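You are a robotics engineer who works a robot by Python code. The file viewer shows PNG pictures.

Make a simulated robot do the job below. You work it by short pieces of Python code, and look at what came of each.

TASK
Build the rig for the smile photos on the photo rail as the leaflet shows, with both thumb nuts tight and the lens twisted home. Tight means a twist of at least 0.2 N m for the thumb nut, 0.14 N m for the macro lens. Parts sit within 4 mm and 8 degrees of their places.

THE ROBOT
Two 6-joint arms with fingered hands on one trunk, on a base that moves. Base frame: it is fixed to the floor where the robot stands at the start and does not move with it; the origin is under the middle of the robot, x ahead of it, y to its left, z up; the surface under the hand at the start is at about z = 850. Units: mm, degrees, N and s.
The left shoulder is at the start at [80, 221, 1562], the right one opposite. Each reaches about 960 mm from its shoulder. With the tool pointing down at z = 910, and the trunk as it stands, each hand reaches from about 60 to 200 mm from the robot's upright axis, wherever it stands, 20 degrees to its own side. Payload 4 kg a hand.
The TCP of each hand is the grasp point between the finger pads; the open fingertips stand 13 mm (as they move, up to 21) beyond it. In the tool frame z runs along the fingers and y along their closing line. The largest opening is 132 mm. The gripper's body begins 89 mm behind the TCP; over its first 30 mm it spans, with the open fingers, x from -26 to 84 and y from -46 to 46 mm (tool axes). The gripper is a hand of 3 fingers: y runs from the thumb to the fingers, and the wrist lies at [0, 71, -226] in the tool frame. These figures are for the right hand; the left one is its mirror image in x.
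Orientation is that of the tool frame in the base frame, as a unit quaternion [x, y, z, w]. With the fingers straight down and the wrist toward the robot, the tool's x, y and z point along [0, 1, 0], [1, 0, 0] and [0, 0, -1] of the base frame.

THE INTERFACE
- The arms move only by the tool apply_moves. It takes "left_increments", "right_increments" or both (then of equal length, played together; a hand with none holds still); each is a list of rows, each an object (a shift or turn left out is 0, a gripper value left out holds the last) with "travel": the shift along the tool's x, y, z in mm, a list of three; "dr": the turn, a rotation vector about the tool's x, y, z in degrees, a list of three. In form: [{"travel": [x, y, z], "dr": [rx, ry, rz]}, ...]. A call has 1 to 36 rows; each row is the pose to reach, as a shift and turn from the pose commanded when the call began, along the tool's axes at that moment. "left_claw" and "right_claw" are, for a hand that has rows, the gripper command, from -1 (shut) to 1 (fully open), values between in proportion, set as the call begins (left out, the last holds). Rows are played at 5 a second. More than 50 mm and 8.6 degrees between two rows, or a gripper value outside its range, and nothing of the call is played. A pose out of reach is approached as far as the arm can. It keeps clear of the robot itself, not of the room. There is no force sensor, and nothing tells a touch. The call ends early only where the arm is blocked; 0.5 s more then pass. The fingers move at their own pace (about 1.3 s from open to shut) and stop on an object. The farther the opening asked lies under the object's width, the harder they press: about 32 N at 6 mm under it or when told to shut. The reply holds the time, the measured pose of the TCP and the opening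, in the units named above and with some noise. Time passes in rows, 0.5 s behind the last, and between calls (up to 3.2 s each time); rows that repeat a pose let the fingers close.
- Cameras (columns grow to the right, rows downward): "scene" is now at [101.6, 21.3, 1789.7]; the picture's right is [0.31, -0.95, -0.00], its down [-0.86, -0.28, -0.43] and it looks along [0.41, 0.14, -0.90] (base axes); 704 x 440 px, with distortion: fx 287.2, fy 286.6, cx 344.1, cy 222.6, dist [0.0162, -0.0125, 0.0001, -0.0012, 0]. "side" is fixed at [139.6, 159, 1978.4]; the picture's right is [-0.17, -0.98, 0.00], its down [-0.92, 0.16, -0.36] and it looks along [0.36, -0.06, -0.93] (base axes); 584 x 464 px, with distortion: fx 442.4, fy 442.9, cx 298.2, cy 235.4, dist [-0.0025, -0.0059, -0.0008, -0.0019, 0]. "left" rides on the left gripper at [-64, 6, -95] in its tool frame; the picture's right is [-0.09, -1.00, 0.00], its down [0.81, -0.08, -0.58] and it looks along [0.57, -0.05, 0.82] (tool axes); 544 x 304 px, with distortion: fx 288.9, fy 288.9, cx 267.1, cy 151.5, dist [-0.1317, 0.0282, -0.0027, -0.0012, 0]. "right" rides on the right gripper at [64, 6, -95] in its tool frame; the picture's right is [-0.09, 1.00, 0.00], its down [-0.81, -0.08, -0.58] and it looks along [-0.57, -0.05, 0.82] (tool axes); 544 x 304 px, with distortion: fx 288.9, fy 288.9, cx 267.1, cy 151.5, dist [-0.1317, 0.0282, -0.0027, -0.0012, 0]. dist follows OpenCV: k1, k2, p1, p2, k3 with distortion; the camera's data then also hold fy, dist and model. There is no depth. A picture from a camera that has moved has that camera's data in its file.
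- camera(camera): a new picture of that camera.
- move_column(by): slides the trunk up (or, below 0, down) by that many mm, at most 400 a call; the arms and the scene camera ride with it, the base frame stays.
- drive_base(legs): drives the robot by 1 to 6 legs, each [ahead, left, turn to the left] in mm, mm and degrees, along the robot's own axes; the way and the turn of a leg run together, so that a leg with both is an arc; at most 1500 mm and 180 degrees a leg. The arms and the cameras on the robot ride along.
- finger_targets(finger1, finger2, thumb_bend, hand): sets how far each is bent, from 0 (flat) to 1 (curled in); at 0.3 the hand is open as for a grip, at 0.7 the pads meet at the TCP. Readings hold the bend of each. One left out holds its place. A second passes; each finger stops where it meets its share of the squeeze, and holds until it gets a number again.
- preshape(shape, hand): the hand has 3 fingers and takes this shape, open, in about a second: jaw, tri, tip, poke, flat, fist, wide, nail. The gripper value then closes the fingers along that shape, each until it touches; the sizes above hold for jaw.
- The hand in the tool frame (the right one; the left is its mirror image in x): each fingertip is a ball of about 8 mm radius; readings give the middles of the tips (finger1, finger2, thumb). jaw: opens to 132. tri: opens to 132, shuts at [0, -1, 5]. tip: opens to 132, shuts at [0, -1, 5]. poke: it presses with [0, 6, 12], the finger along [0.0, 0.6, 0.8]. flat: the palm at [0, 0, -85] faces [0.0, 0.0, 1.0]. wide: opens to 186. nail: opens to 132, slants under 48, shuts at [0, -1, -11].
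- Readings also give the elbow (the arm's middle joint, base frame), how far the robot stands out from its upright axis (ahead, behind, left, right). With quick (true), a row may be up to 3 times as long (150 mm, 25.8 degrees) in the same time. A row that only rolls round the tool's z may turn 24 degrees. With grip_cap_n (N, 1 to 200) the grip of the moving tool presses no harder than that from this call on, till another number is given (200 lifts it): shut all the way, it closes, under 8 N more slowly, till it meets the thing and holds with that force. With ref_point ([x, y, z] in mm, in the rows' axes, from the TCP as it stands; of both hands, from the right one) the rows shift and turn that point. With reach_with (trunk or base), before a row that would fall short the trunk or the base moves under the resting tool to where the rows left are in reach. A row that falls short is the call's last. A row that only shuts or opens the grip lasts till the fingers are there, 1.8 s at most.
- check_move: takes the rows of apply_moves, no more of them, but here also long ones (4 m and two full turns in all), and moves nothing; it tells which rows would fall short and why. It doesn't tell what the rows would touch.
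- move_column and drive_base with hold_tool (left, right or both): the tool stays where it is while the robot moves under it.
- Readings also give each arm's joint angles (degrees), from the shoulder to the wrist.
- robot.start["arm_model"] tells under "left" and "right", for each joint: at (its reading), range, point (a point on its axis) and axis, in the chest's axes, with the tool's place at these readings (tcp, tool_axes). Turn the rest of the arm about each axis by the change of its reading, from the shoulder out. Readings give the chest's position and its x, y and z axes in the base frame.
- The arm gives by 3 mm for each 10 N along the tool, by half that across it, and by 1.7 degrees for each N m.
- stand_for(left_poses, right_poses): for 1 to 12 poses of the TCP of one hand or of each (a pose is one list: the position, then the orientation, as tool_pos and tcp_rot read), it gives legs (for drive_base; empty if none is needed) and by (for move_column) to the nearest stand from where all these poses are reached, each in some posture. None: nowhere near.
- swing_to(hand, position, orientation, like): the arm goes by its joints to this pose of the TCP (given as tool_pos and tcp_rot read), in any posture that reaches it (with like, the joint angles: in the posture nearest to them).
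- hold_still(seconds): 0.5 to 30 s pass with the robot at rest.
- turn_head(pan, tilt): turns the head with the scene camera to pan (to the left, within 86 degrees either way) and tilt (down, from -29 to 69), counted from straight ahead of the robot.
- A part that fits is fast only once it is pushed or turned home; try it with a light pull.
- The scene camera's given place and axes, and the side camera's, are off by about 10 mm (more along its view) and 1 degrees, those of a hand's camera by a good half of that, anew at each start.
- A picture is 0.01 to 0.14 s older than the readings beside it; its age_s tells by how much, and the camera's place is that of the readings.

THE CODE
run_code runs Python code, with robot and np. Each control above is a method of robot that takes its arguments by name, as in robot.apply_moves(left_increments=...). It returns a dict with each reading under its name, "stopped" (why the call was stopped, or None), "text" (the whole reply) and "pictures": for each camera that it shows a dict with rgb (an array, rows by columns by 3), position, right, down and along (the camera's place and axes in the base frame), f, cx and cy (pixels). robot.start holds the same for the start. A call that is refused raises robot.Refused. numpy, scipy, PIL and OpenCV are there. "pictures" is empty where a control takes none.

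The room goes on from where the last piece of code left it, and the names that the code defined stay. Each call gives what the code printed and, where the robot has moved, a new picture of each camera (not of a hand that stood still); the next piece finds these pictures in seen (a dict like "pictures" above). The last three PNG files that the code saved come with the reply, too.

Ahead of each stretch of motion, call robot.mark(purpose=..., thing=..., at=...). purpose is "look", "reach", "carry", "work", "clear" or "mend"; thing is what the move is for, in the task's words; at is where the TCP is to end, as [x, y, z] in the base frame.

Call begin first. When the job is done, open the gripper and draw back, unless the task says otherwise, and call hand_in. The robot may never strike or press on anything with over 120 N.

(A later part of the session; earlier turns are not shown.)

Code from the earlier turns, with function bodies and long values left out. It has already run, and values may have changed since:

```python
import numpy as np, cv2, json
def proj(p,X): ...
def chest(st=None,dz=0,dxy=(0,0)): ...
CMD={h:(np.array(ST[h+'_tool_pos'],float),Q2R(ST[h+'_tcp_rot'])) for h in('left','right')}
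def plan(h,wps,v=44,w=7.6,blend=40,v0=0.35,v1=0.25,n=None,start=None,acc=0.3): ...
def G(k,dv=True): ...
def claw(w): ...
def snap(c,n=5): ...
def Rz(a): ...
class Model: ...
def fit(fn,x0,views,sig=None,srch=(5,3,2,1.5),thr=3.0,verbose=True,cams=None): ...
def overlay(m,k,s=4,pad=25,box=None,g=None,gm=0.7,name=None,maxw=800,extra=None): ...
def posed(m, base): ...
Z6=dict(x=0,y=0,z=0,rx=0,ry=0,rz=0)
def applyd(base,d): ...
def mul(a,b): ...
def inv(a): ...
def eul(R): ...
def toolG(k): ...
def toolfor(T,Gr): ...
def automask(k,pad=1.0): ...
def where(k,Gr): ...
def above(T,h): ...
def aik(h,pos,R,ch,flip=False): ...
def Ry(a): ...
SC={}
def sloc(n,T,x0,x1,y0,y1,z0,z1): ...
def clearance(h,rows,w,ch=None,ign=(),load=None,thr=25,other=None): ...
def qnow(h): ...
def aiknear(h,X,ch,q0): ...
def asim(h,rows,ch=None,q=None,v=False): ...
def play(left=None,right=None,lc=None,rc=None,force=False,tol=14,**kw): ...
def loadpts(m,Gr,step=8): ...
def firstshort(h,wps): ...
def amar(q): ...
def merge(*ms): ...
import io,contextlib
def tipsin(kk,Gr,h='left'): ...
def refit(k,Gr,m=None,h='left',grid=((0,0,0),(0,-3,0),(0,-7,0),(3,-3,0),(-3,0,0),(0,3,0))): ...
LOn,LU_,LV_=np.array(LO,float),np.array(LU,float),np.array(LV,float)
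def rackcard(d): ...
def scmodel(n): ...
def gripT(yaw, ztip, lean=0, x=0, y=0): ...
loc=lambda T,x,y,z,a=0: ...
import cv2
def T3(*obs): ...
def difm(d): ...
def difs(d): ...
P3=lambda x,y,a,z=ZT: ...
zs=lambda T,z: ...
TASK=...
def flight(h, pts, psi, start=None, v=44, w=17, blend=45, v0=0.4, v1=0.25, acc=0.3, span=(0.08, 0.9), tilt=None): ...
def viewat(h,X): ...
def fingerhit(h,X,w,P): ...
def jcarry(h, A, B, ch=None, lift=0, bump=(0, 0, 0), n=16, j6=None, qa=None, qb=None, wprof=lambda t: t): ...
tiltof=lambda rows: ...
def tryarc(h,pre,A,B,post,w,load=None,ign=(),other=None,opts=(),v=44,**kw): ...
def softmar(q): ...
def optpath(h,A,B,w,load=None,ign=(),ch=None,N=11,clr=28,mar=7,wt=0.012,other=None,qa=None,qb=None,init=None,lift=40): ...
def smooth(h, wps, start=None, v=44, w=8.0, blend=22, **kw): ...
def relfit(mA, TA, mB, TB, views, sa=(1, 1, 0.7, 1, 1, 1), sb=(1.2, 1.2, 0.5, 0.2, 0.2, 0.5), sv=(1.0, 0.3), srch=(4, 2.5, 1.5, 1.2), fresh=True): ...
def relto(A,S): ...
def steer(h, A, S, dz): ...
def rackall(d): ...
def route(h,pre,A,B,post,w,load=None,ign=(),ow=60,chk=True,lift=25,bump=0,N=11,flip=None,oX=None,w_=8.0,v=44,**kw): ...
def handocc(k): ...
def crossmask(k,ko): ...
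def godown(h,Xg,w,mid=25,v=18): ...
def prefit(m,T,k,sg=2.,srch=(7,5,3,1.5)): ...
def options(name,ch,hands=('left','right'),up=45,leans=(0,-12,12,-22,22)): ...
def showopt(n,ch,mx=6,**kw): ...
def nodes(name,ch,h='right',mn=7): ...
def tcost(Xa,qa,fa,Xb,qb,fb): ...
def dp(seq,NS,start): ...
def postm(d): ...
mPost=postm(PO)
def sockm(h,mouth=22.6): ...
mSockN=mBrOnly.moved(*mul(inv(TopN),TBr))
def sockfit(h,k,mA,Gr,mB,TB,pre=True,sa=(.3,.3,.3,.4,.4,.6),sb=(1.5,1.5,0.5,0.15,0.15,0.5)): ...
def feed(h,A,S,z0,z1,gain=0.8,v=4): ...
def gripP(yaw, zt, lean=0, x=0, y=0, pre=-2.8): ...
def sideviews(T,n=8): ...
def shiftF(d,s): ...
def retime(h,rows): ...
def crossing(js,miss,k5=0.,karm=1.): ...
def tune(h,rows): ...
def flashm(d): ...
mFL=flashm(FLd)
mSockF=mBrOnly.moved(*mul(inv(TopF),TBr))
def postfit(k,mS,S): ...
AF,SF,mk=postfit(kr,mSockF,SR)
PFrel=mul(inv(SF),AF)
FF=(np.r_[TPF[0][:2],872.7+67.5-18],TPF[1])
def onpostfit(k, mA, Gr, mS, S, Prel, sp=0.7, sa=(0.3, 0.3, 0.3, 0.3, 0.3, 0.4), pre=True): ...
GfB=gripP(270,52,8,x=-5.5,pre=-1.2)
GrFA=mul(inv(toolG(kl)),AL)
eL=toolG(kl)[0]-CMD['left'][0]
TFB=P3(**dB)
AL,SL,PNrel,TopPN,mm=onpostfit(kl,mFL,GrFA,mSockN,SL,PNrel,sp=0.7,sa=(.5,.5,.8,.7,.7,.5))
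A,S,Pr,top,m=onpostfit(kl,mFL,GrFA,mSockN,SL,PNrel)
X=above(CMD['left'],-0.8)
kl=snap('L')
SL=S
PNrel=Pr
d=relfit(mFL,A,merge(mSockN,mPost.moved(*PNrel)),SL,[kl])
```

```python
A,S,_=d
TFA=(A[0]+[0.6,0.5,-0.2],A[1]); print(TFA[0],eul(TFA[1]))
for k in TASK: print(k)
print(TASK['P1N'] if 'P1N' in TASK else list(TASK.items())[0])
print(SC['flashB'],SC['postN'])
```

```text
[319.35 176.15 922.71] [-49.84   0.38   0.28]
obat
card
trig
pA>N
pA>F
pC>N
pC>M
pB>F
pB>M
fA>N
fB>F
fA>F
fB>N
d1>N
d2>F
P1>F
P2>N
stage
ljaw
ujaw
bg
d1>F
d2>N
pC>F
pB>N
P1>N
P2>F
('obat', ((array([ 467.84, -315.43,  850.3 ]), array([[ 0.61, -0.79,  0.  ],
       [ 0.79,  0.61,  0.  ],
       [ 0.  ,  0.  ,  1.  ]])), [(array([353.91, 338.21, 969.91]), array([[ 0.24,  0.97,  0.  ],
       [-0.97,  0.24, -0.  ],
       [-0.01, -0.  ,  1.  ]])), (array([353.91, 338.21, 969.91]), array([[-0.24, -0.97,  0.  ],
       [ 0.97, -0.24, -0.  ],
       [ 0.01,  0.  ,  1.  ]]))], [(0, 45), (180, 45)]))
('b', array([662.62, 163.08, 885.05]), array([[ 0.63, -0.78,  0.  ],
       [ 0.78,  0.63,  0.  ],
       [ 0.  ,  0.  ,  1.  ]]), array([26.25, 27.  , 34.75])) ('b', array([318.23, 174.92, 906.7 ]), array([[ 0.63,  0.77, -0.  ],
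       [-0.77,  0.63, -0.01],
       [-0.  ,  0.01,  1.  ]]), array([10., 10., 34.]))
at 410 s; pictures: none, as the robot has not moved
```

```python
sloc('flashA',TFA,-25.8,26.3,-27,27,0,69.5)
ch=chest()
for n in['P1>N','P1>F','P2>N','P2>F','d1>N','d1>F','d2>N','d2>F']: showopt(n,ch)
print(FF[0],eul(FF[1]),TASK['d2>N'],TASK['P1>N'])
for k in ['stage','ljaw','ujaw','bg']: print(k,[ (T[0].round(),eul(T[1]).round()) for T in [TASK[k][0]]+list(TASK[k][1])],TASK[k][2])
```

```text
P1>N  m14 right yaw 90 ln  0 v1 [19, 1, 88, -29, -59, -132] -> [-30, -18, 127, 37, -91, 117]
  P1>N  m11 right yaw180 ln  0 v0 [33, 5, 84, 38, -73, 109] -> [-53, -22, 129, -27, -77, -138]
  P1>N  m 6 right yaw  0 ln 22 v1 [10, 8, 77, -41, -103, -37] -> [-33, -31, 132, 0, -56, -149]
  P1>F  m24 right yaw 90 ln  0 v1 [19, 1, 88, -29, -59, -132] -> [-10, 6, 102, 25, -76, 142]
  P1>F  m21 right yaw180 ln  0 v0 [33, 5, 84, 38, -73, 109] -> [-24, 9, 98, -35, -87, -121]
  P1>F  m 6 right yaw  0 ln 22 v1 [10, 8, 77, -41, -103, -37] -> [-18, -3, 109, -25, -69, -113]
  P2>N  m14 right yaw 90 ln  0 v1 [49, 5, 83, -40, -92, -84] -> [-30, -18, 127, 37, -91, 117]
  P2>N  m12 right yaw270 ln  0 v0 [68, 7, 81, 39, -97, 78] -> [-30, -18, 127, 37, -91, 117]
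  P2>N  m 8 right yaw180 ln 22 v0 [73, -3, 89, 35, -56, 157] -> [-33, -31, 132, 0, -56, -149]
  P2>N  m 0 right yaw180 ln-22 v0 [45, -5, 91, -30, -51, -167] -> [-65, -12, 119, -44, -94, -141]
  P2>F  m16 right yaw 90 ln  0 v1 [49, 5, 83, -40, -92, -84] -> [-10, 6, 102, 25, -76, 142]
  P2>F  m12 right yaw270 ln  0 v0 [68, 7, 81, 39, -97, 78] -> [-10, 6, 102, 25, -76, 142]
  P2>F  m 9 right yaw180 ln 22 v0 [73, -3, 89, 35, -56, 157] -> [-18, -3, 109, -25, -69, -113]
  P2>F  m 0 right yaw180 ln-22 v0 [45, -5, 91, -30, -51, -167] -> [-28, 21, 79, -46, -98, -128]
  d1>N  m 4 right yaw180 ln  0 v1 [37, 30, 53, 9, -43, 166] -> [-24, -20, 128, 39, -95, 113]
  d1>F  m14 right yaw180 ln 22 v1 [45, 36, 39, 41, -46, 149] -> [0, 12, 92, 43, -89, 143]
  d2>N  m13 right yaw180 ln  0 v1 [44, 33, 47, 16, -42, 156] -> [-24, -20, 128, 39, -95, 113]
  d2>F  m13 right yaw180 ln  0 v1 [44, 33, 47, 16, -42, 156] -> [-8, 3, 106, 26, -78, 140]
[560.3 238.7 922.2] [-100.1    0.     0. ] ((array([ 855.94, -230.2 ,  854.5 ]), array([[ 1.  , -0.05,  0.  ],
       [ 0.05,  1.  ,  0.  ],
       [ 0.  ,  0.  ,  1.  ]])), [(array([332.08, 157.94, 946.  ]), array([[ 0.63,  0.77,  0.  ],
       [-0.77,  0.63,  0.  ],
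       [ 0.  ,  0.  ,  1.  ]])), (array([332.08, 157.94, 946.  ]), array([[-0.63, -0.77,  0.  ],
       [ 0.77, -0.63,  0.  ],
       [ 0.  ,  0.  ,  1.  ]]))], [(0, 58), (180, 58)]) ((array([674. , -54.6, 850.3]), array([[ 0.47, -0.88,  0.  ],
       [ 0.88,  0.47,  0.  ],
       [ 0.  ,  0.  ,  1.  ]])), [(array([316.25, 177.29, 971.  ]), array([[ 0.77, -0.63,  0.  ],
       [ 0.63,  0.77,  0.  ],
       [ 0.  ,  0.  ,  1.  ]])), (array([316.25, 177.29, 971.  ]), array([[-0.77,  0.63,  0.  ],
       [-0.63, -0.77,  0.  ],
       [ 0.  ,  0.  ,  1.  ]]))], [(0, 31), (90, 31), (180, 31), (270, 31)])
stage [(array([746., 151., 850.]), array([2., 0., 0.])), (array([499., -43., 917.]), array([-76.,   0.,   0.])), (array([499., -43., 917.]), array([14.,  0.,  0.])), (array([499., -43., 917.]), array([104.,   0.,   0.])), (array([499., -43., 917.]), array([-166.,    0.,    0.]))] [(0, 25), (90, 25), (180, 25), (270, 25)]
ljaw [(array([735.,  55., 850.]), array([165.,   0.,   0.])), (array([499., -43., 941.]), array([104.,   0.,   0.]))] [(90, 18), (270, 18)]
ujaw [(array([ 592., -190.,  850.]), array([-10.,   0.,   0.])), (array([499., -43., 975.]), array([104.,   0.,   0.]))] [(90, 25), (270, 25)]
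bg [(array([888.,  27., 854.]), array([93.,  0.,  0.])), (array([ 516., -114.,  866.]), array([14.,  0.,  0.])), (array([ 516., -114.,  866.]), array([-166.,    0.,    0.]))] [(90, 135), (270, 135)]
at 410 s; pictures: none, as the robot has not moved
```

```python
RN=[]
for n,yaw,v,ln in[('P1>N',90,1,0),('d2>N',180,1,0),('P2>F',270,0,0),('d1>F',180,1,22)]:
    Tp,Tds,gs=TASK[n]; zt=dict(gs)[yaw]; X=mul(Tds[v],gripT(yaw,zt,ln)); RN+= [X,above(X,60)]
    print(n,X[0].round(),eul(X[1]).round())
RN.append(mul(FF,GfB))
C0=CMD['left']
for p,dy in[((230,290,1100),0),((200,330,1100),10),((190,350,1120),20),((160,360,1120),20),((210,370,1120),30),((170,390,1120),30)]:
    X=(np.array(p,float),Rz(dy)@C0[1]); q=aiknear('left',X,ch,qnow('left')); print(p,dy,q.round(),amar(q).round())
    clearance('right',RN,50,other=([X],64),thr=10)
    clearance('left',[X],64,thr=60)
```

```text
P1>N [ 316.  177. 1006.] [ 39.   0. 180.]
d2>N [ 332.  158. 1008.] [ 39.   0. 180.]
P2>F [ 560.  241. 1006.] [-10.   0. 180.]
d1>F [ 557.  216. 1008.] [-10.  22. 180.]
(230, 290, 1100) 0 [ -30.  -36.  152.  -16.  -78. -138.] -5.0
  right clear: flashA 2 (tip@0), ARM 68 (fing/tip@1)
  left clear: 
(200, 330, 1100) 10 [ -16.  -42.  154.  -14.  -74. -141.] -7.0
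  right clear: flashA 2 (tip@0), ARM 107 (fing/tip@1)
  left clear: 
(190, 350, 1120) 20 [ -12.  -41.  158.  -18.  -79. -136.] -11.0
  right clear: flashA 2 (tip@0), ARM 119 (fing/tip@1)
  left clear: 
(160, 360, 1120) 20 [   0.  -47.  159.  -10.  -72. -147.] -12.0
  right clear: flashA 2 (tip@0), ARM 149 (fing/tip@1)
  left clear: 
(210, 370, 1120) 30 [ -13.  -34.  155.  -24.  -87. -129.] -8.0
  right clear: flashA 2 (tip@0), ARM 114 (fing/tip@1)
  left clear: 
(170, 390, 1120) 30 [   4.  -41.  158.  -14.  -78. -142.] -11.0
  right clear: flashA 2 (tip@0), ARM 155 (fing/tip@1)
  left clear:
at 410 s; pictures: none, as the robot has not moved
```

```python
import itertools
def quiet(f,*a,**k):
    with contextlib.redirect_stdout(io.StringIO()): return f(*a,**k)
res=[]
for x,y,z,dy in itertools.product((160,200,240,280,320),(280,320,360,400,440),(1030,1060,1090),(0,25)):
    X=(np.array([x,y,z],float),Rz(dy)@C0[1]); q=aiknear('left',X,ch,qnow('left'))
    if q is None or amar(q)<3: continue
    a=quiet(clearance,'right',RN,50,other=([X],64),thr=10)['ARM'][0]; c=quiet(clearance,'left',[X],64,thr=100); c=min([v[0] for v in c.values()]+[100])
    res.append((np.linalg.norm(X[0]-C0[0]),x,y,z,dy,amar(q),a,c,q.round()))
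for r in sorted([r for r in res if r[6]>70 and r[7]>35],key=lambda r:r[0])[:12]: print(np.round(r[:8]),r[8])
```

```text
[ 158.  200.  280. 1030.    0.    3.   84.  100.] [ -35.  -45.  144.  -21.  -63. -127.]
[ 158.  200.  280. 1030.   25.    5.   76.  100.] [-51. -42. 142. -39. -86. -92.]
[ 164.  240.  320. 1030.    0.    6.   79.   57.] [ -18.  -37.  141.   -9.  -64. -147.]
[ 186.  200.  320. 1030.    0.    4.  110.   95.] [ -14.  -44.  143.   -6.  -58. -151.]
[ 186.  200.  320. 1030.   25.    4.   91.  100.] [ -32.  -43.  143.  -32.  -74. -107.]
[ 188.  280.  360. 1030.   25.   11.   76.   48.] [ -20.  -27.  136.  -25.  -76. -122.]
[ 195.  320.  360. 1060.   25.   12.   75.   42.] [ -21.  -19.  135.  -26.  -84. -124.]
[ 198.  280.  360. 1060.    0.    7.   91.   46.] [  -9.  -26.  140.   -3.  -73. -157.]
[ 198.  280.  360. 1060.   25.    7.   77.   61.] [ -20.  -26.  140.  -25.  -81. -125.]
[ 199.  240.  360. 1030.    0.    8.  109.   62.] [  -4.  -34.  139.    1.  -64. -162.]
[ 199.  240.  360. 1030.   25.    7.   90.   79.] [ -17.  -35.  140.  -24.  -72. -123.]
[ 209.  240.  360. 1060.    0.    3.  107.   75.] [  -4.  -33.  144.    1.  -70. -162.]
at 410 s; pictures: none, as the robot has not moved
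```

```python
XP=(np.array([235,345,1035.]),Rz(15)@C0[1])
rows=plan('left',[(C0[0]+[-8,9,42],C0[1]),(C0[0]+[-40,60,56],Rz(4)@C0[1]),XP],blend=30)
asim('left',rows); clearance('left',rows,64,thr=40); print(firstshort('left',rows))
robot.mark(purpose='clear',thing='flash head',at=[float(v) for v in XP[0]])
play(left=rows)
X=(CMD['right'][0]+TFB[1]@[0,-1.7,0],CMD['right'][1])
robot.mark(purpose='reach',thing='flash head',at=[float(v) for v in X[0]])
play(right=[X])
kr=snap('R')
```

```text
left 8 rows, min margin 6 at 7, max dq 9, end [ -17.  -37.  141.  -18.  -68. -133.]
  left clear: flashA 5 (tip@0)
(None, '')
t 412.3
 left pos [ 236.5  343.8 1033.8] err [ 1.5 -1.2 -1.2] rot err [-0.12  0.06  0.16] psi -125.6 w 63.3 q [ -18.  -37.  142.  -18.  -68. -132.]
t 413.0
 right pos [660.  160.  907.6] err [-0.21  1.4   0.84] rot err [ 0.2   0.14 -0.16] psi -39.5 w 60.1 q [   4.   29.   53.   33. -104.   70.]
R132 tool [658.92 159.91 907.5 ] -cmd [-1.29  1.31  0.75] [ 0.25  0.15 -0.13]
at 413 s; pictures: scene, left, side
```

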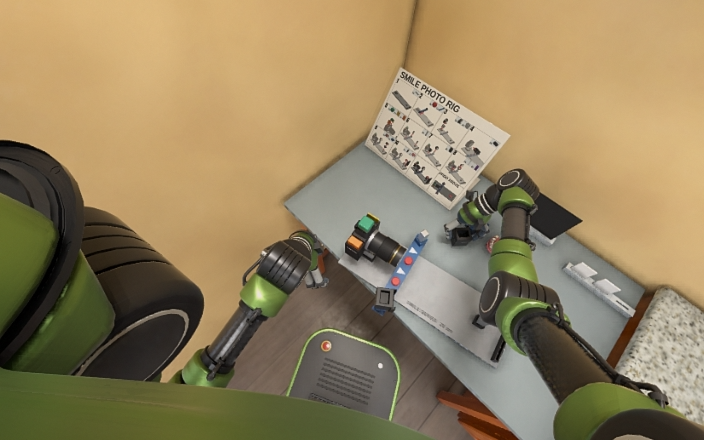

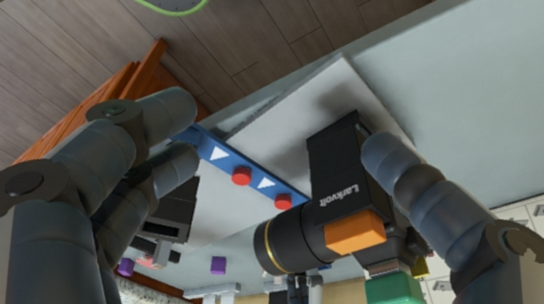

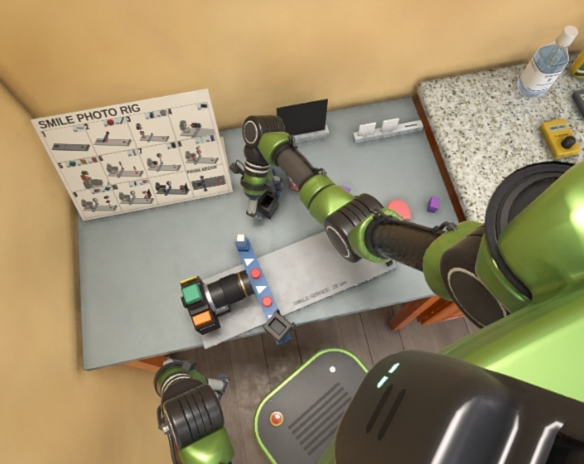

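```python
automask(kr,0.3)
dd=fit(posed(mFL,TFB),Z6,[kr],sig=dict(x=3,y=3,z=1,rx=.4,ry=.4,rz=2),srch=(5,3,1.5))
TFB2=applyd(TFB,dd); print(TFB2[0],eul(TFB2[1]))
GrFB=mul(inv(toolG(kr)),TFB2); print(tipsin(kr,GrFB,'right'))
overlay(mFL.moved(*TFB2),kr,s=3,name='o1.png')
```

```text
x=0.72(0.11) y=0.03(0.10) z=0.81(0.07) rx=0.18(0.10) ry=-0.14(0.11) rz=0.02(0.12) | n {'R132': (627, 651)} med 0.37
[662.8  163.41 851.11] [50.53 -0.22  0.  ]
[[  5.9 -36.9  50.7]
 [-17.2 -36.7  53.9]
 [ -5.2  40.2  51.4]]
at 413 s; pictures: o1.png
```

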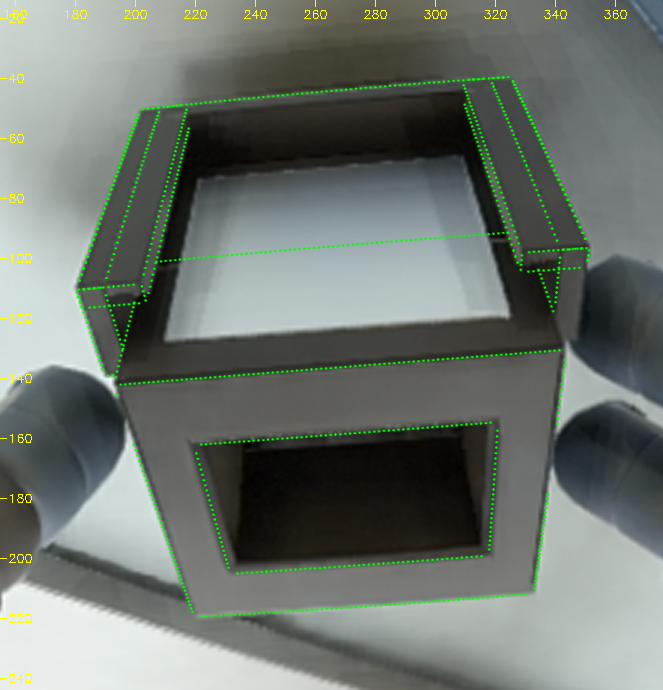

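```python
X=(CMD['right'][0]+TFB[1]@[0,-1.1,0],CMD['right'][1])
play(right=[X,X],rc=-1,grip_cap_n=21)
kr=snap('R')
GrFB=refit(kr,mul(inv(toolG(kr)),TFB2),mFL,'right',grid=((0,0,0),(2,0,0),(-2,0,0),(0,2,0),(0,-2,0)))
where(kr,GrFB); print(tipsin(kr,GrFB,'right'))
overlay(mFL.moved(*mul(toolG(kr),GrFB)),kr,s=3,name='o1.png')
print(SF[0],eul(SF[1]),PFrel[0],eul(PFrel[1]))
```

```text
t 414.1
 right pos [660.5 158.2 906.5] err [-0.56  0.3  -0.26] rot err [ 0.2   0.14 -0.16] psi -39.5 w 43.5 q [   5.   29.   53.   33. -104.   70.]
R133 tool [659.97 157.77 905.98] -cmd [-1.09 -0.13 -0.77] [ 0.3   0.09 -0.21]
score 0.66
x=0.00(0.11) y=-0.02(0.11) z=-0.01(0.07) rx=-0.02(0.10) ry=-0.01(0.12) rz=-0.02(0.13) | n {'R133h': (580, 598)} med 0.35
  part [663.4  163.03 850.35] [50.34 -0.27  0.69]
[[  5.2 -30.8  49.9]
 [-18.8 -30.   54. ]
 [ -6.6  29.7  51. ]]
[561.24 238.75 893.8 ] [79.84  0.29  0.03] [  0.14  -0.06 -20.12] [ 0.75  0.62 -0.48]
at 414 s; pictures: scene, right, side, o1.png
```

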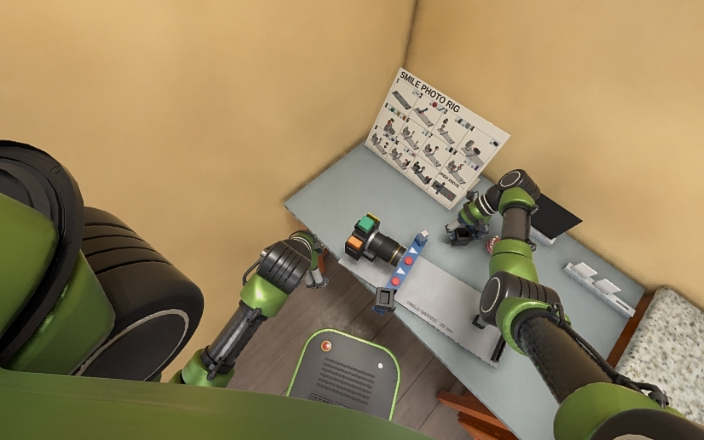

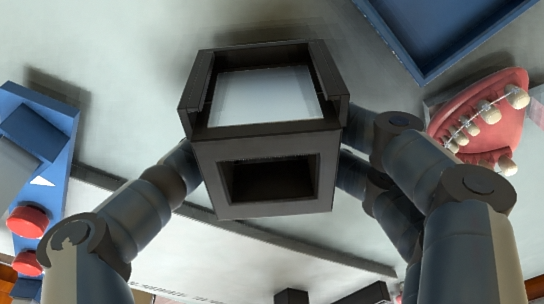

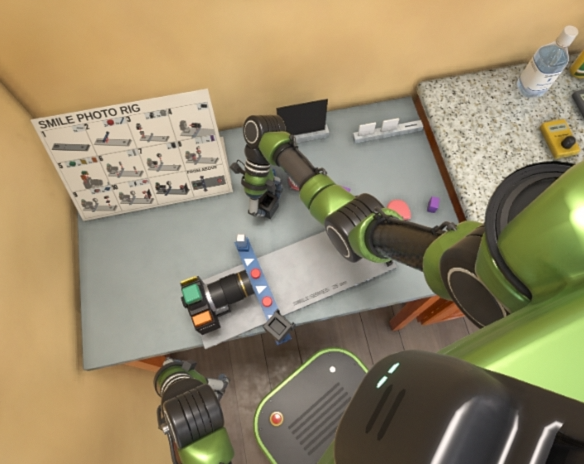

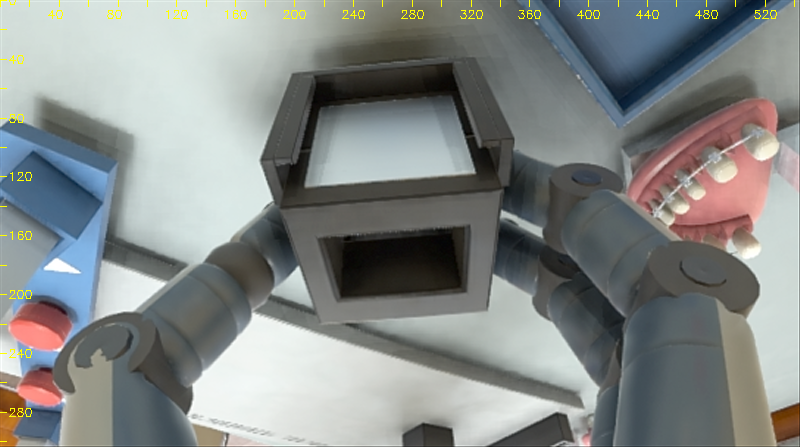

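```python
SC.pop('flashB',None)
topF=mul(mul(SF,PFrel),(np.array([0,0,67.5]),np.eye(3))); print(topF[0],eul(topF[1]))
TopPF=(topF[0],Rz(eul(topF[1])[0]+180))
XB=toolfor(above(TopPF,13),GrFB)
print(aik('right',*XB,chest()).round(), aik('right',*above(XB,15),chest()).round())
for dz in(20,40,60,80): print(dz,aiknear('right',above(CMD['right'],dz),chest(),qnow('right')).round(1))
```

```text
(h, A, B, w, load=None, ign=(), ch=None, N=11, clr=28, mar=7, wt=0.012, other=None, qa=None, qb=None, init=None, lift=40)
[560.96 239.92 941.17] [80.59  0.91 -0.45]
[ -21.    6.  102.  -30.  -82. -120.] [ -21.    7.  104.  -29.  -84. -121.]
20 [   4.6   29.3   55.3   33.2 -106.7   71.1]
40 [   4.6   28.5   59.8   33.9 -109.9   73.4]
60 [   4.6   28.1   63.8   34.7 -112.9   75.6]
80 [   4.6   28.    67.4   35.6 -115.7   77.7]
at 414 s; pictures: none, as the robot has not moved
```

```python
C0=CMD['right']; ld=loadpts(mFL,GrFB)
A=(C0[0]+[-2,-2,24],C0[1]@Ry(4))
print(aiknear('right',A,chest(),qnow('right')).round(1), amar(aiknear('right',A,chest(),qnow('right'))))
rows=route('right',[above(C0,8)],A,above(XB,14),[XB],44,load=ld,ign=(),ow=64,lift=30)
```

```text
[   5.4   25.6   62.1   34.6 -107.    70. ] 8.029184475350178
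  right 31 rows, min margin 7 at 4, max dq 8, end [ -21.    6.  102.  -30.  -82. -120.]
  tilt 35 [[660, 157, 920], [649, 160, 931], [638, 168, 937], [630, 176, 951], [625, 185, 969], [619, 195, 991], [609, 206, 1011], [597, 218, 1022], [583, 229, 1025], [568, 241, 1024], [562, 246, 1010]]
  right clear: table 13 (load@0), stage 13 (load@0), postF 14 (load@30), ARM 220 (fore/flange@30)
   (None, '')
at 414 s; pictures: scene, side
```

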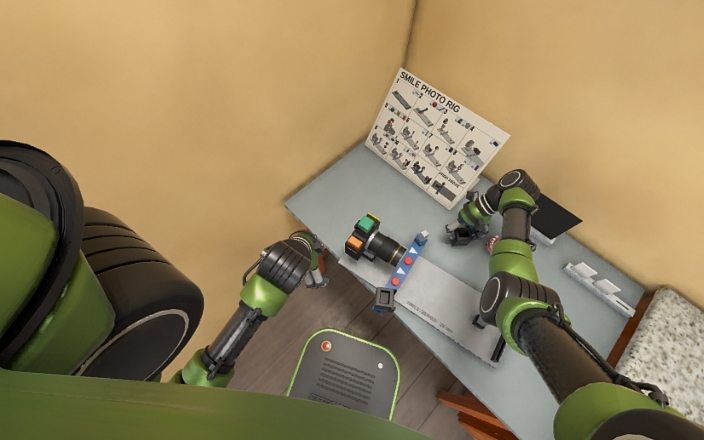

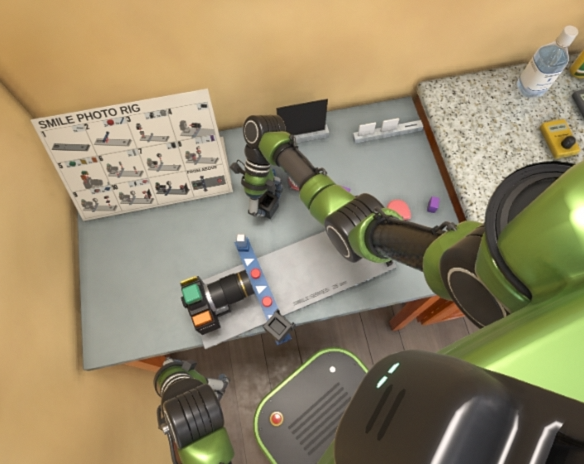

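```python
robot.mark(purpose='carry',thing='flash head',at=[float(v) for v in toolfor(above(TopPF,-17.5),GrFB)[0]])
play(right=rows)
kr=snap('R')
GrFB=refit(kr,GrFB,mFL,'right',grid=((0,0,0),(0,2,0),(0,-2,0)))
A,S,Pr,top,m=onpostfit(kr,mFL,GrFB,mSockF,SF,PFrel)
top=(top[0],top[1]@Rz(180))
r=mul(inv(top),A); print('A',A[0],eul(A[1]),'S',S[0],eul(S[1]),'top',top[0],eul(top[1]), 'rel',r[0],eul(r[1]))
overlay(m,kr,s=3,name='o1.png')
```

```text
t 421.5
 right pos [ 561.8  245.9 1009.5] err [-0.09  0.07 -0.33] rot err [ 0.3  -0.05 -0.37] psi 170.4 w 43.0 q [ -21.    6.  104.  -29.  -83. -119.]
R134 tool [ 561.83  247.01 1009.04] -cmd [-0.06  1.18 -0.79] [ 0.27 -0.04 -0.42]
score 0.69
x=0.01(0.12) y=0.02(0.08) z=0.01(0.07) rx=0.04(0.08) ry=-0.01(0.12) rz=0.00(0.12) | n {'R134h': (548, 594)} med 0.25
ax=0.01(0.11) ay=0.01(0.08) az=-0.01(0.07) arx=-0.01(0.08) ary=-0.02(0.11) arz=0.01(0.12) bx=-0.19(0.14) by=0.03(0.18) bz=-0.20(0.46) brx=0.01(0.14) bry=0.03(0.14) brz=0.02(0.20) px=0.48(0.27) py=-0.04(0.62) | n {'R134': (697, 750)} med 0.22
A [560.82 241.82 953.52] [-99.8    0.92  -0.09] S [560.27 237.94 893.39] [79.95  0.28  0.1 ] top [560.59 238.95 940.77] [-99.29   0.     0.  ] rel [-2.87 -0.24 12.75] [-0.51  0.92 -0.09]
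at 421 s; pictures: scene, right, side, o1.png
```

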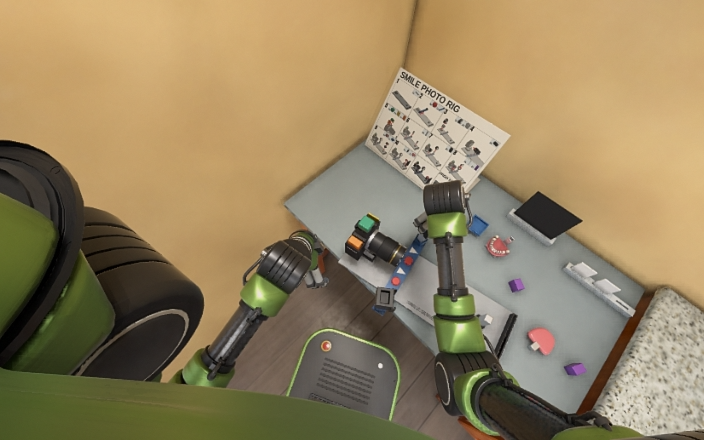

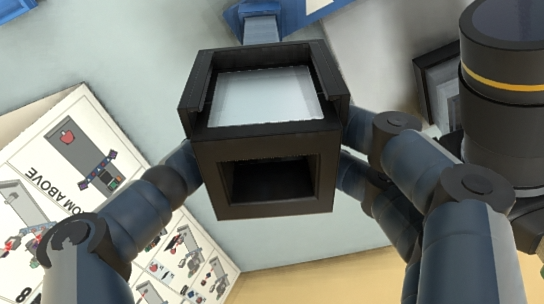

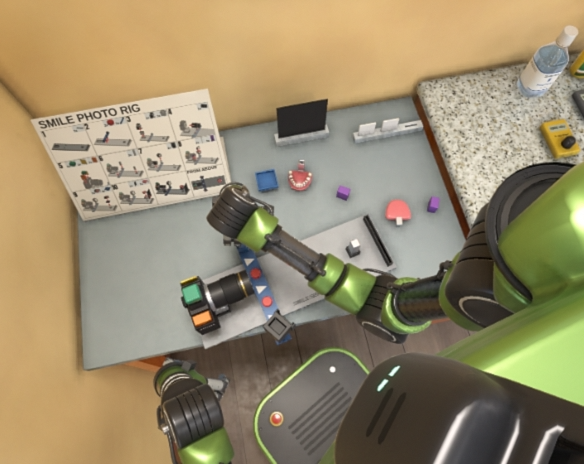

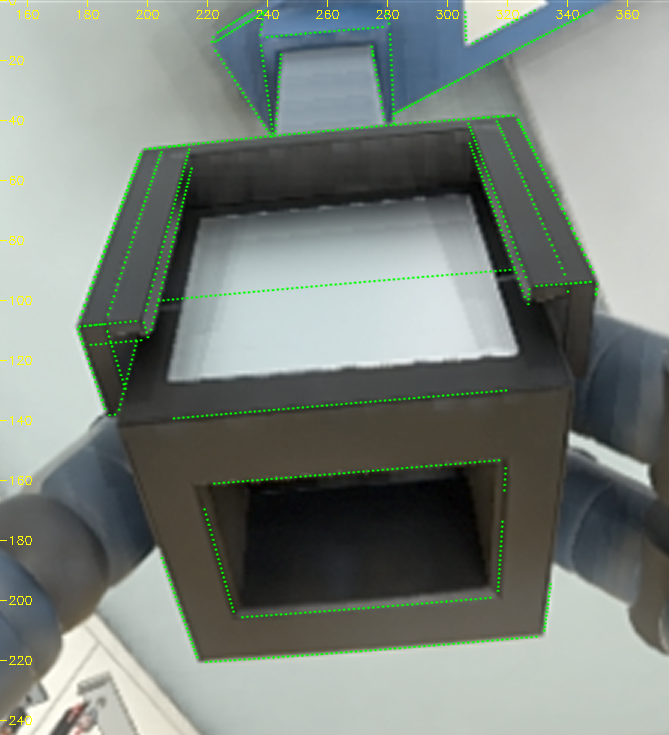

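```python
kc=snap('C'); ks=snap('S'); print(kc,ks)
SF=S; PFrel=Pr; TopPF=top
S2=loc(top,r[0][0]*0.12,r[0][1]*0.12,0)
X=steer('right',A,S2,2.5)
play(right=plan('right',[above(X,3),X],v=7,blend=3,v0=0.6,v1=0.5))
kr=snap('R')
A,S,Pr,top,m=onpostfit(kr,mFL,GrFB,mSockF,SF,PFrel)
top=(top[0],top[1]@Rz(180))
r=mul(inv(top),A); print('A',A[0],eul(A[1]),'S',S[0],eul(S[1]),'top',top[0],eul(top[1]), 'rel',r[0],eul(r[1]))
overlay(m,kr,s=4,box=(170,0,370,110),name='o1.png')
```

```text
C50 S19
t 422.4
 right pos [ 562.1  245.2 1000.9] err [0.39 0.99 1.39] rot err [ 0.41 -0.09 -0.46] psi 170.8 w 43.0 q [ -21.    5.  102.  -30.  -82. -119.]
R135 tool [ 561.68  245.82 1000.68] -cmd [-0.03  1.6   1.17] [ 0.35 -0.06 -0.37]
ax=-0.04(0.11) ay=0.05(0.08) az=-0.02(0.07) arx=0.05(0.08) ary=0.06(0.11) arz=-0.02(0.12) bx=0.02(0.13) by=0.01(0.16) bz=-0.09(0.43) brx=0.01(0.14) bry=0.01(0.14) brz=-0.02(0.16) px=-0.07(0.30) py=-0.07(0.64) | n {'R135': (712, 760)} med 0.21
A [560.62 239.86 945.23] [-99.28   0.13  -0.09] S [560.58 237.62 893.21] [79.82  0.27  0.12] top [560.82 238.54 940.58] [-99.42   0.     0.  ] rel [-1.27 -0.41  4.65] [ 0.15  0.13 -0.09]
at 422 s; pictures: scene, right, side, o1.png
```

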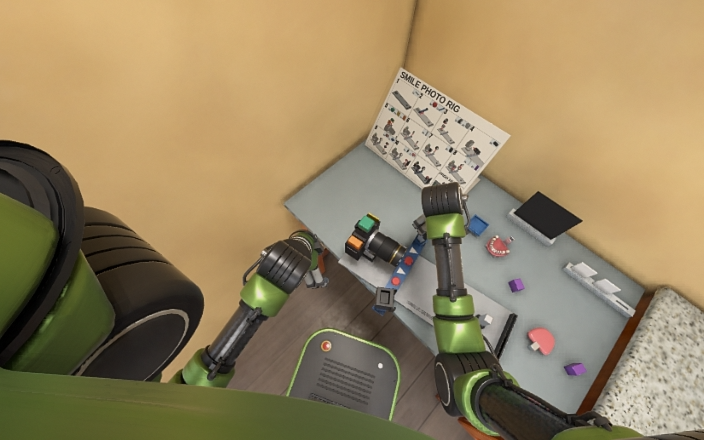

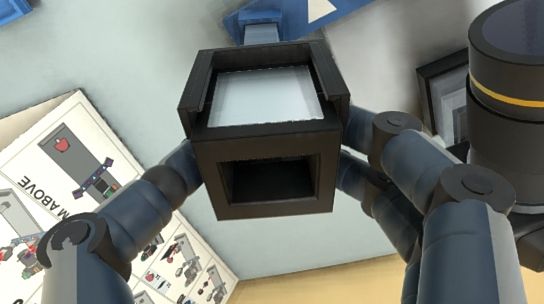

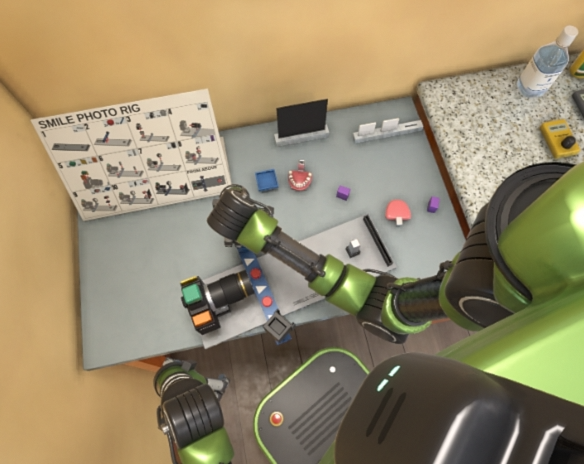

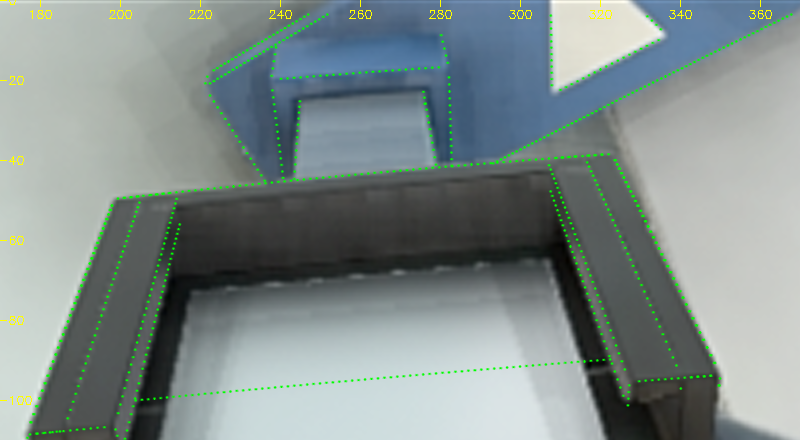

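```python
SF=S; PFrel=Pr; TopPF=top
play(right=feed('right',A,top,2.5,-5,gain=0.75))
kr=snap('R')
A,S,Pr,top,m=onpostfit(kr,mFL,GrFB,mSockF,SF,PFrel,sa=(.5,.5,1.0,.8,.8,.6))
top=(top[0],top[1]@Rz(180))
r=mul(inv(top),A); print('A',A[0],eul(A[1]),'S',S[0],eul(S[1]),'top',top[0],eul(top[1]), 'rel',r[0],eul(r[1]))
overlay(m,kr,s=3,name='o1.png')
```

```text
t 423.6
 right pos [561.6 244.1 991.2] err [-0.2   0.74  1.35] rot err [-0.18 -0.04 -0.32] psi 170.7 w 43.0 q [ -21.    5.  101.  -30.  -81. -119.]
R136 tool [562.2  244.82 990.89] -cmd [0.4  1.46 1.04] [-0.17 -0.1  -0.29]
ax=-0.14(0.13) ay=0.05(0.09) az=-0.02(0.07) arx=0.06(0.09) ary=0.17(0.13) arz=-0.02(0.13) bx=-0.01(0.12) by=0.02(0.15) bz=-0.07(0.42) brx=0.01(0.14) bry=0.00(0.14) brz=-0.00(0.13) px=0.29(0.39) py=-0.04(0.67) | n {'R136': (724, 767)} med 0.21
A [561.14 238.22 935.51] [-99.34  -0.52   0.01] S [560.73 238.06 893.05] [79.8   0.25  0.13] top [561.3  238.86 940.43] [-99.44   0.     0.  ] rel [ 0.66 -0.05 -4.92] [ 0.1  -0.52  0.01]
at 424 s; pictures: scene, right, side, o1.png
```

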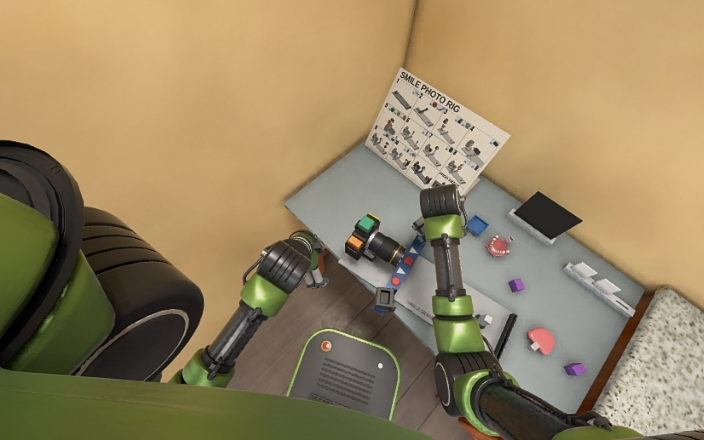

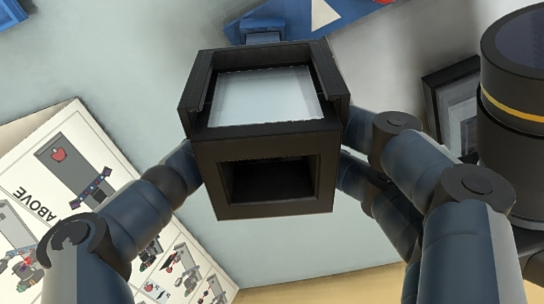

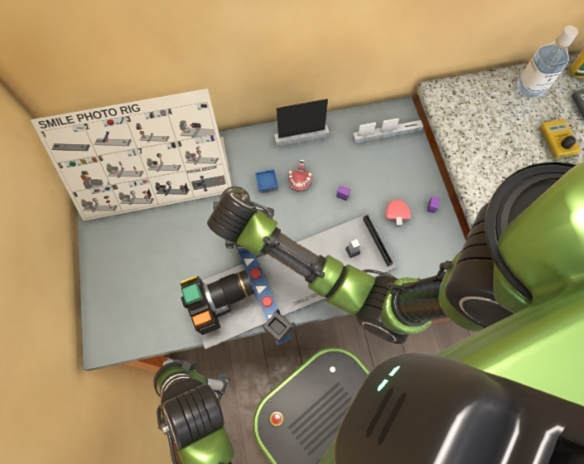

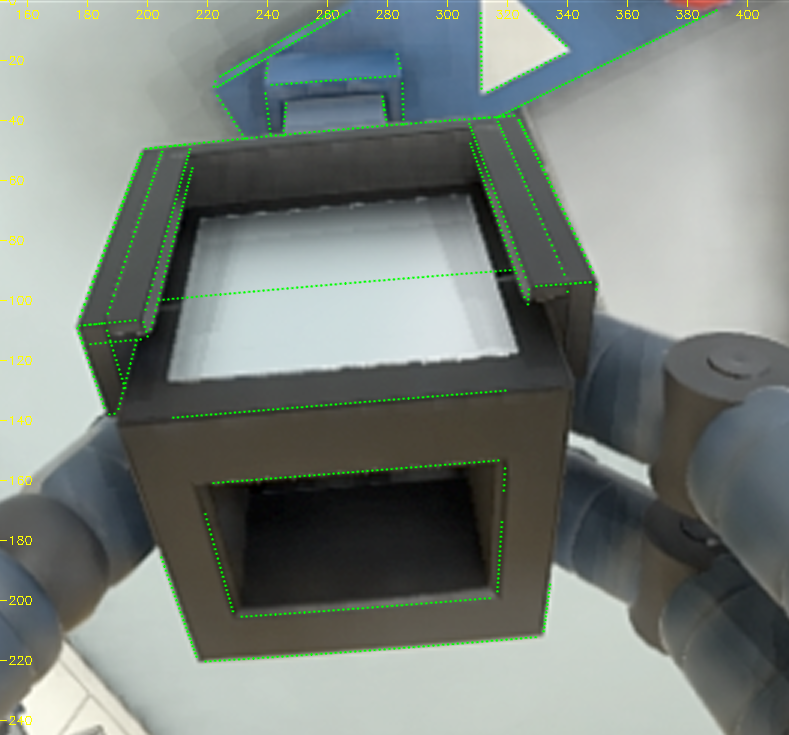

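```python
SF=S; PFrel=Pr; TopPF=top
X=(CMD['right'][0]+top[1]@[-0.3,0,-12.6],CMD['right'][1])
play(right=plan('right',[X],v=4,v0=0.6,v1=0.5))
kr=snap('R')
A,S,Pr,top,m=onpostfit(kr,mFL,GrFB,mSockF,SF,PFrel,sa=(.5,.5,1.0,.8,.8,.6))
top=(top[0],top[1]@Rz(180))
r=mul(inv(top),A); print('A',A[0],eul(A[1]),'S',S[0],eul(S[1]),'top',top[0],eul(top[1]), 'rel',r[0],eul(r[1]))
overlay(m,kr,s=3,name='o1.png')
```

```text
t 424.9
 right pos [561.8 242.1 978.8] err [-0.05 -1.56  1.55] rot err [-0.18 -0.04 -0.32] psi 170.7 w 43.0 q [ -21.    5.   99.  -30.  -79. -118.]
R137 tool [561.87 243.39 979.03] -cmd [ 0.02 -0.27  1.78] [-0.15  0.03 -0.29]
ax=-0.08(0.12) ay=0.19(0.09) az=0.09(0.07) arx=0.29(0.09) ary=0.09(0.13) arz=0.07(0.13) bx=-0.02(0.12) by=0.02(0.14) bz=-0.04(0.41) brx=-0.03(0.14) bry=-0.01(0.14) brz=-0.03(0.13) px=0.05(0.55) py=-0.04(0.69) | n {'R137': (735, 776)} med 0.21
A [560.74 236.95 923.76] [-99.25  -0.28  -0.08] S [560.53 236.88 892.96] [79.83  0.29  0.1 ] top [561.14 237.66 940.33] [-99.42   0.     0.  ] rel [  0.76  -0.27 -16.57] [ 0.17 -0.28 -0.08]
at 425 s; pictures: scene, right, side, o1.png
```

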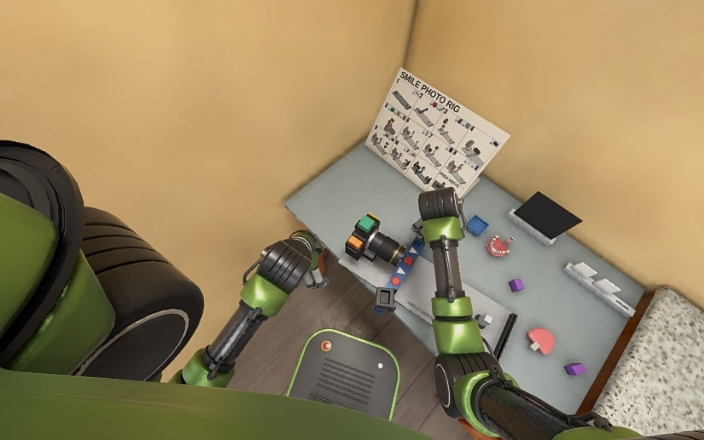

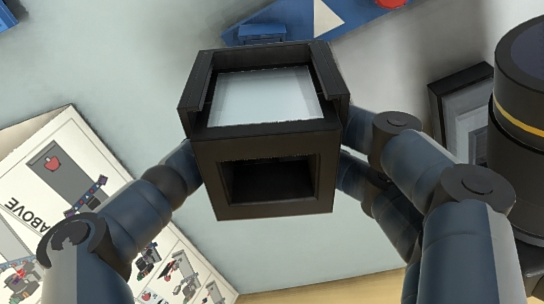

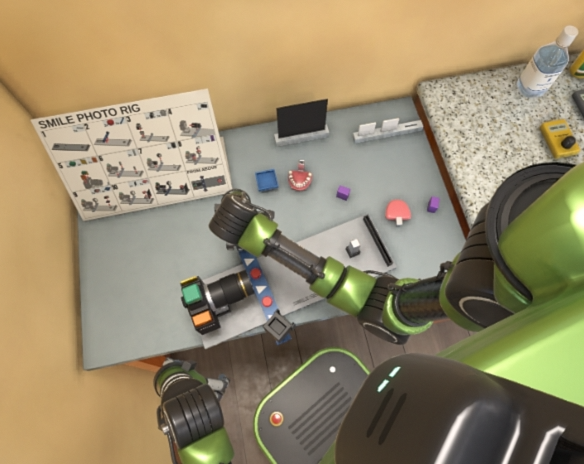

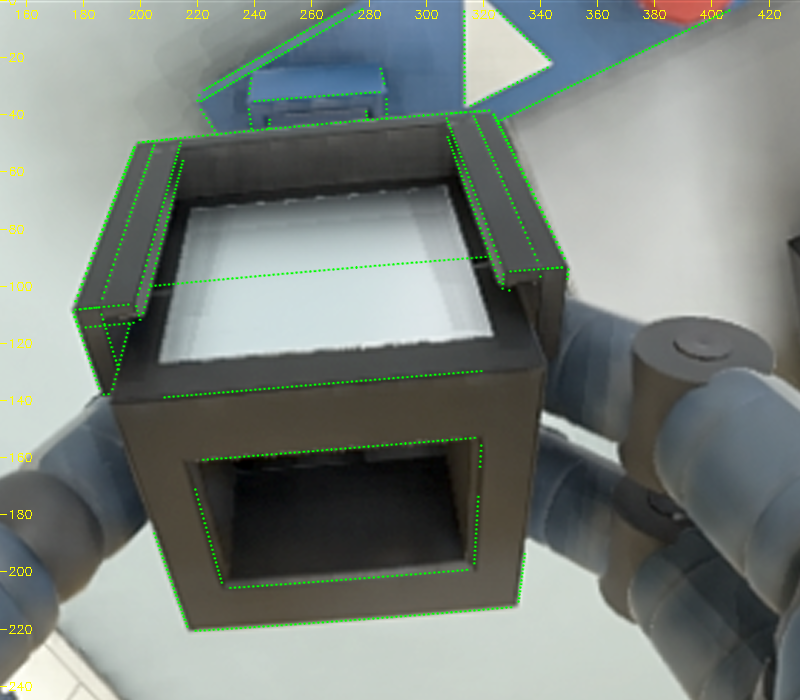

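```python
SF=S; PFrel=Pr; TopPF=top
X=above(CMD['right'],-1.2)
robot.mark(purpose='clear',thing='flash head',at=[float(v) for v in X[0]])
play(right=[X],rc=claw(62))
kr=snap('R'); automask(kr,0.3)
A2,S2,mf=relfit(mFL,A,merge(mSockF,mPost.moved(*PFrel)),SF,[kr])
print(A2[0],eul(A2[1]),S2[0],(A2[0]-S2[0]))
```

```text
t 425.7
 right pos [563.1 244.2 975.7] err [ 1.25  0.54 -0.35] rot err [-0.18 -0.04 -0.32] psi 170.7 w 49.6 q [ -21.    5.   99.  -30.  -79. -118.]
R138 tool [562.83 245.23 975.28] -cmd [ 0.98  1.57 -0.77] [-0.2   0.01 -0.29]
ax=0.70(0.12) bx=0.70(0.12) ay=1.46(0.09) by=1.20(0.15) az=-0.97(0.06) bz=-0.23(0.41) arx=0.21(0.08) brx=-0.01(0.18) ary=0.08(0.12) bry=-0.07(0.19) arz=0.05(0.13) brz=0.09(0.14) | n {'R138': (769, 809)} med 0.21
[561.44 238.41 922.79] [-99.2   -0.09  -0.19] [561.23 238.07 892.73] [ 0.21  0.34 30.06]
at 426 s; pictures: scene, right, side
```

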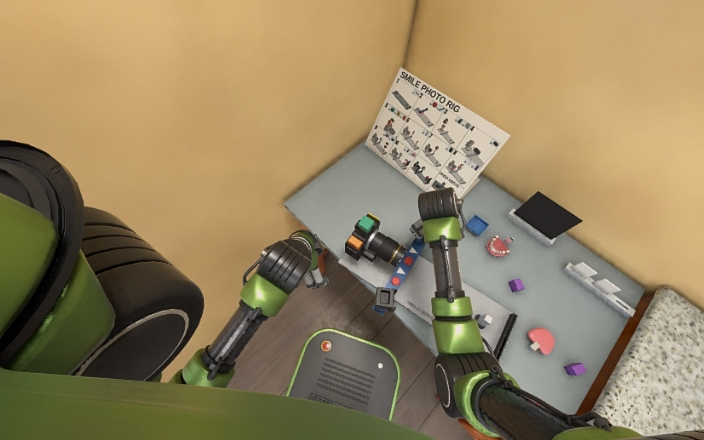

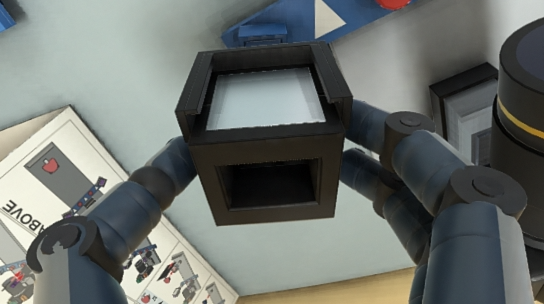

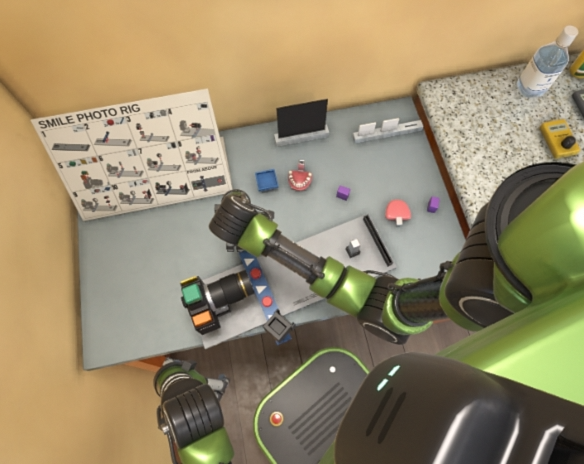

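```python
TFBs=(A2[0]+[-0.4,-0.3,0],A2[1]); sloc('flashB',TFBs,-25.8,26.3,-27,27,0,69.5)
import types,os
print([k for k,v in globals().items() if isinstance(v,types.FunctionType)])
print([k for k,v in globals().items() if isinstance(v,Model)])
print(sorted(os.listdir('.'))[:200])
```

```text
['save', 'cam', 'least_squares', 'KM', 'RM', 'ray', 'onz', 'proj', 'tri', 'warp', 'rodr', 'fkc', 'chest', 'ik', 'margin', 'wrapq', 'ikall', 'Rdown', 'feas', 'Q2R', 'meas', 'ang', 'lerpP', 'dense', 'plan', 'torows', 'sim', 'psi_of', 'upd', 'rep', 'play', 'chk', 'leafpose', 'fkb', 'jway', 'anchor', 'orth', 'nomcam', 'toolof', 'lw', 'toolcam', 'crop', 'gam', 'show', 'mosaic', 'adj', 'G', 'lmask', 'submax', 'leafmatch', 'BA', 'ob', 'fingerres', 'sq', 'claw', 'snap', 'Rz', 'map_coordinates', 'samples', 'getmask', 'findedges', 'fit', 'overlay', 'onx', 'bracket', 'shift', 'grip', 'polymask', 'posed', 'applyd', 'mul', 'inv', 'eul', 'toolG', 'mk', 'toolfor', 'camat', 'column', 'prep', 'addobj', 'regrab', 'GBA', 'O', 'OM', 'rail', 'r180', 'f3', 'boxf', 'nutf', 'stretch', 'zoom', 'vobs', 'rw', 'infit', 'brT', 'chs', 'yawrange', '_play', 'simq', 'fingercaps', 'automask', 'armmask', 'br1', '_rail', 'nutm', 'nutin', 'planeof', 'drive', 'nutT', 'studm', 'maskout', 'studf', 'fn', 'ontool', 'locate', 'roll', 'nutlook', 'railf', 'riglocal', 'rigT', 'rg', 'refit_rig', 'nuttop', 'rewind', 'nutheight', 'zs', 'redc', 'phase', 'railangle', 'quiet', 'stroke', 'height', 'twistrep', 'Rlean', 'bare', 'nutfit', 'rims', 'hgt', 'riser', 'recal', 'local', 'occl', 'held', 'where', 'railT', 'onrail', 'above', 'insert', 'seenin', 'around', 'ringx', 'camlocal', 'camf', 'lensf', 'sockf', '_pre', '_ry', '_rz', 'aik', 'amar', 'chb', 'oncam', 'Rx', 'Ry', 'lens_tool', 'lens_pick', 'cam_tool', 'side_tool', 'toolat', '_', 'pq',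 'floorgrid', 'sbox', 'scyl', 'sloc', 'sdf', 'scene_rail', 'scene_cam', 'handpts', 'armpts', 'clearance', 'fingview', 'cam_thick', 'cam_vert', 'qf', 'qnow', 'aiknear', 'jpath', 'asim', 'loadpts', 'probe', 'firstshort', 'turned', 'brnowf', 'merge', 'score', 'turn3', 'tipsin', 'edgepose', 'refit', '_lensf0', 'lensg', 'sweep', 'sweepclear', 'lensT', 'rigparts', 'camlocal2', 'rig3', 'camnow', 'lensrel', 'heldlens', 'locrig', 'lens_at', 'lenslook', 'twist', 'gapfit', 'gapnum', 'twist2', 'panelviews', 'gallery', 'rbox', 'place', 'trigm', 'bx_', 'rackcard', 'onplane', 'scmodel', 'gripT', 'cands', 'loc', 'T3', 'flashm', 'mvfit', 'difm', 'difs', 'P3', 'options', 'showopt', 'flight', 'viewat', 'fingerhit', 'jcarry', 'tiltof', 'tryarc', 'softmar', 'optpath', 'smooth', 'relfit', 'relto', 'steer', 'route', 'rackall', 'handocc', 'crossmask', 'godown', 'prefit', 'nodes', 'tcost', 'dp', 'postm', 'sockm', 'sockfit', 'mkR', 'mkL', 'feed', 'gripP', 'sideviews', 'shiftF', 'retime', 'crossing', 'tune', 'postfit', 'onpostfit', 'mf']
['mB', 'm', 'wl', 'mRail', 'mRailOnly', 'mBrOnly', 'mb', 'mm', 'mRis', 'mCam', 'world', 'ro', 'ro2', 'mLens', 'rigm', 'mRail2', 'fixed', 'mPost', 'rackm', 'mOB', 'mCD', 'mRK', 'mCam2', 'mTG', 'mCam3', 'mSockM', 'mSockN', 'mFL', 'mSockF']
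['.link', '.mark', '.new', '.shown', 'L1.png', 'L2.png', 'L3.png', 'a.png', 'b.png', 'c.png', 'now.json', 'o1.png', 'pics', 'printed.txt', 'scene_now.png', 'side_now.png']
at 426 s; pictures: none, as the robot has not moved
```

```python
def leafrect(k,a0,a1,b0,b1,s=5):
    g=G(k); A_,B_=np.meshgrid(np.arange(a0,a1,1/s),np.arange(b0,b1,1/s)); X=LOn+A_.ravel()[:,None]*LU_+B_.ravel()[:,None]*LV_
    uv=proj(g,X).astype(np.float32); im=cv2.remap(np.asarray(g['rgb']).astype(np.uint8),uv[:,0].reshape(A_.shape),uv[:,1].reshape(A_.shape),cv2.INTER_CUBIC); return im
from PIL import Image
im=leafrect('C50',-10,460,-10,330,s=2.2); Image.fromarray(im).save('a.png')
```

```text
at 426 s; pictures: a.png
```

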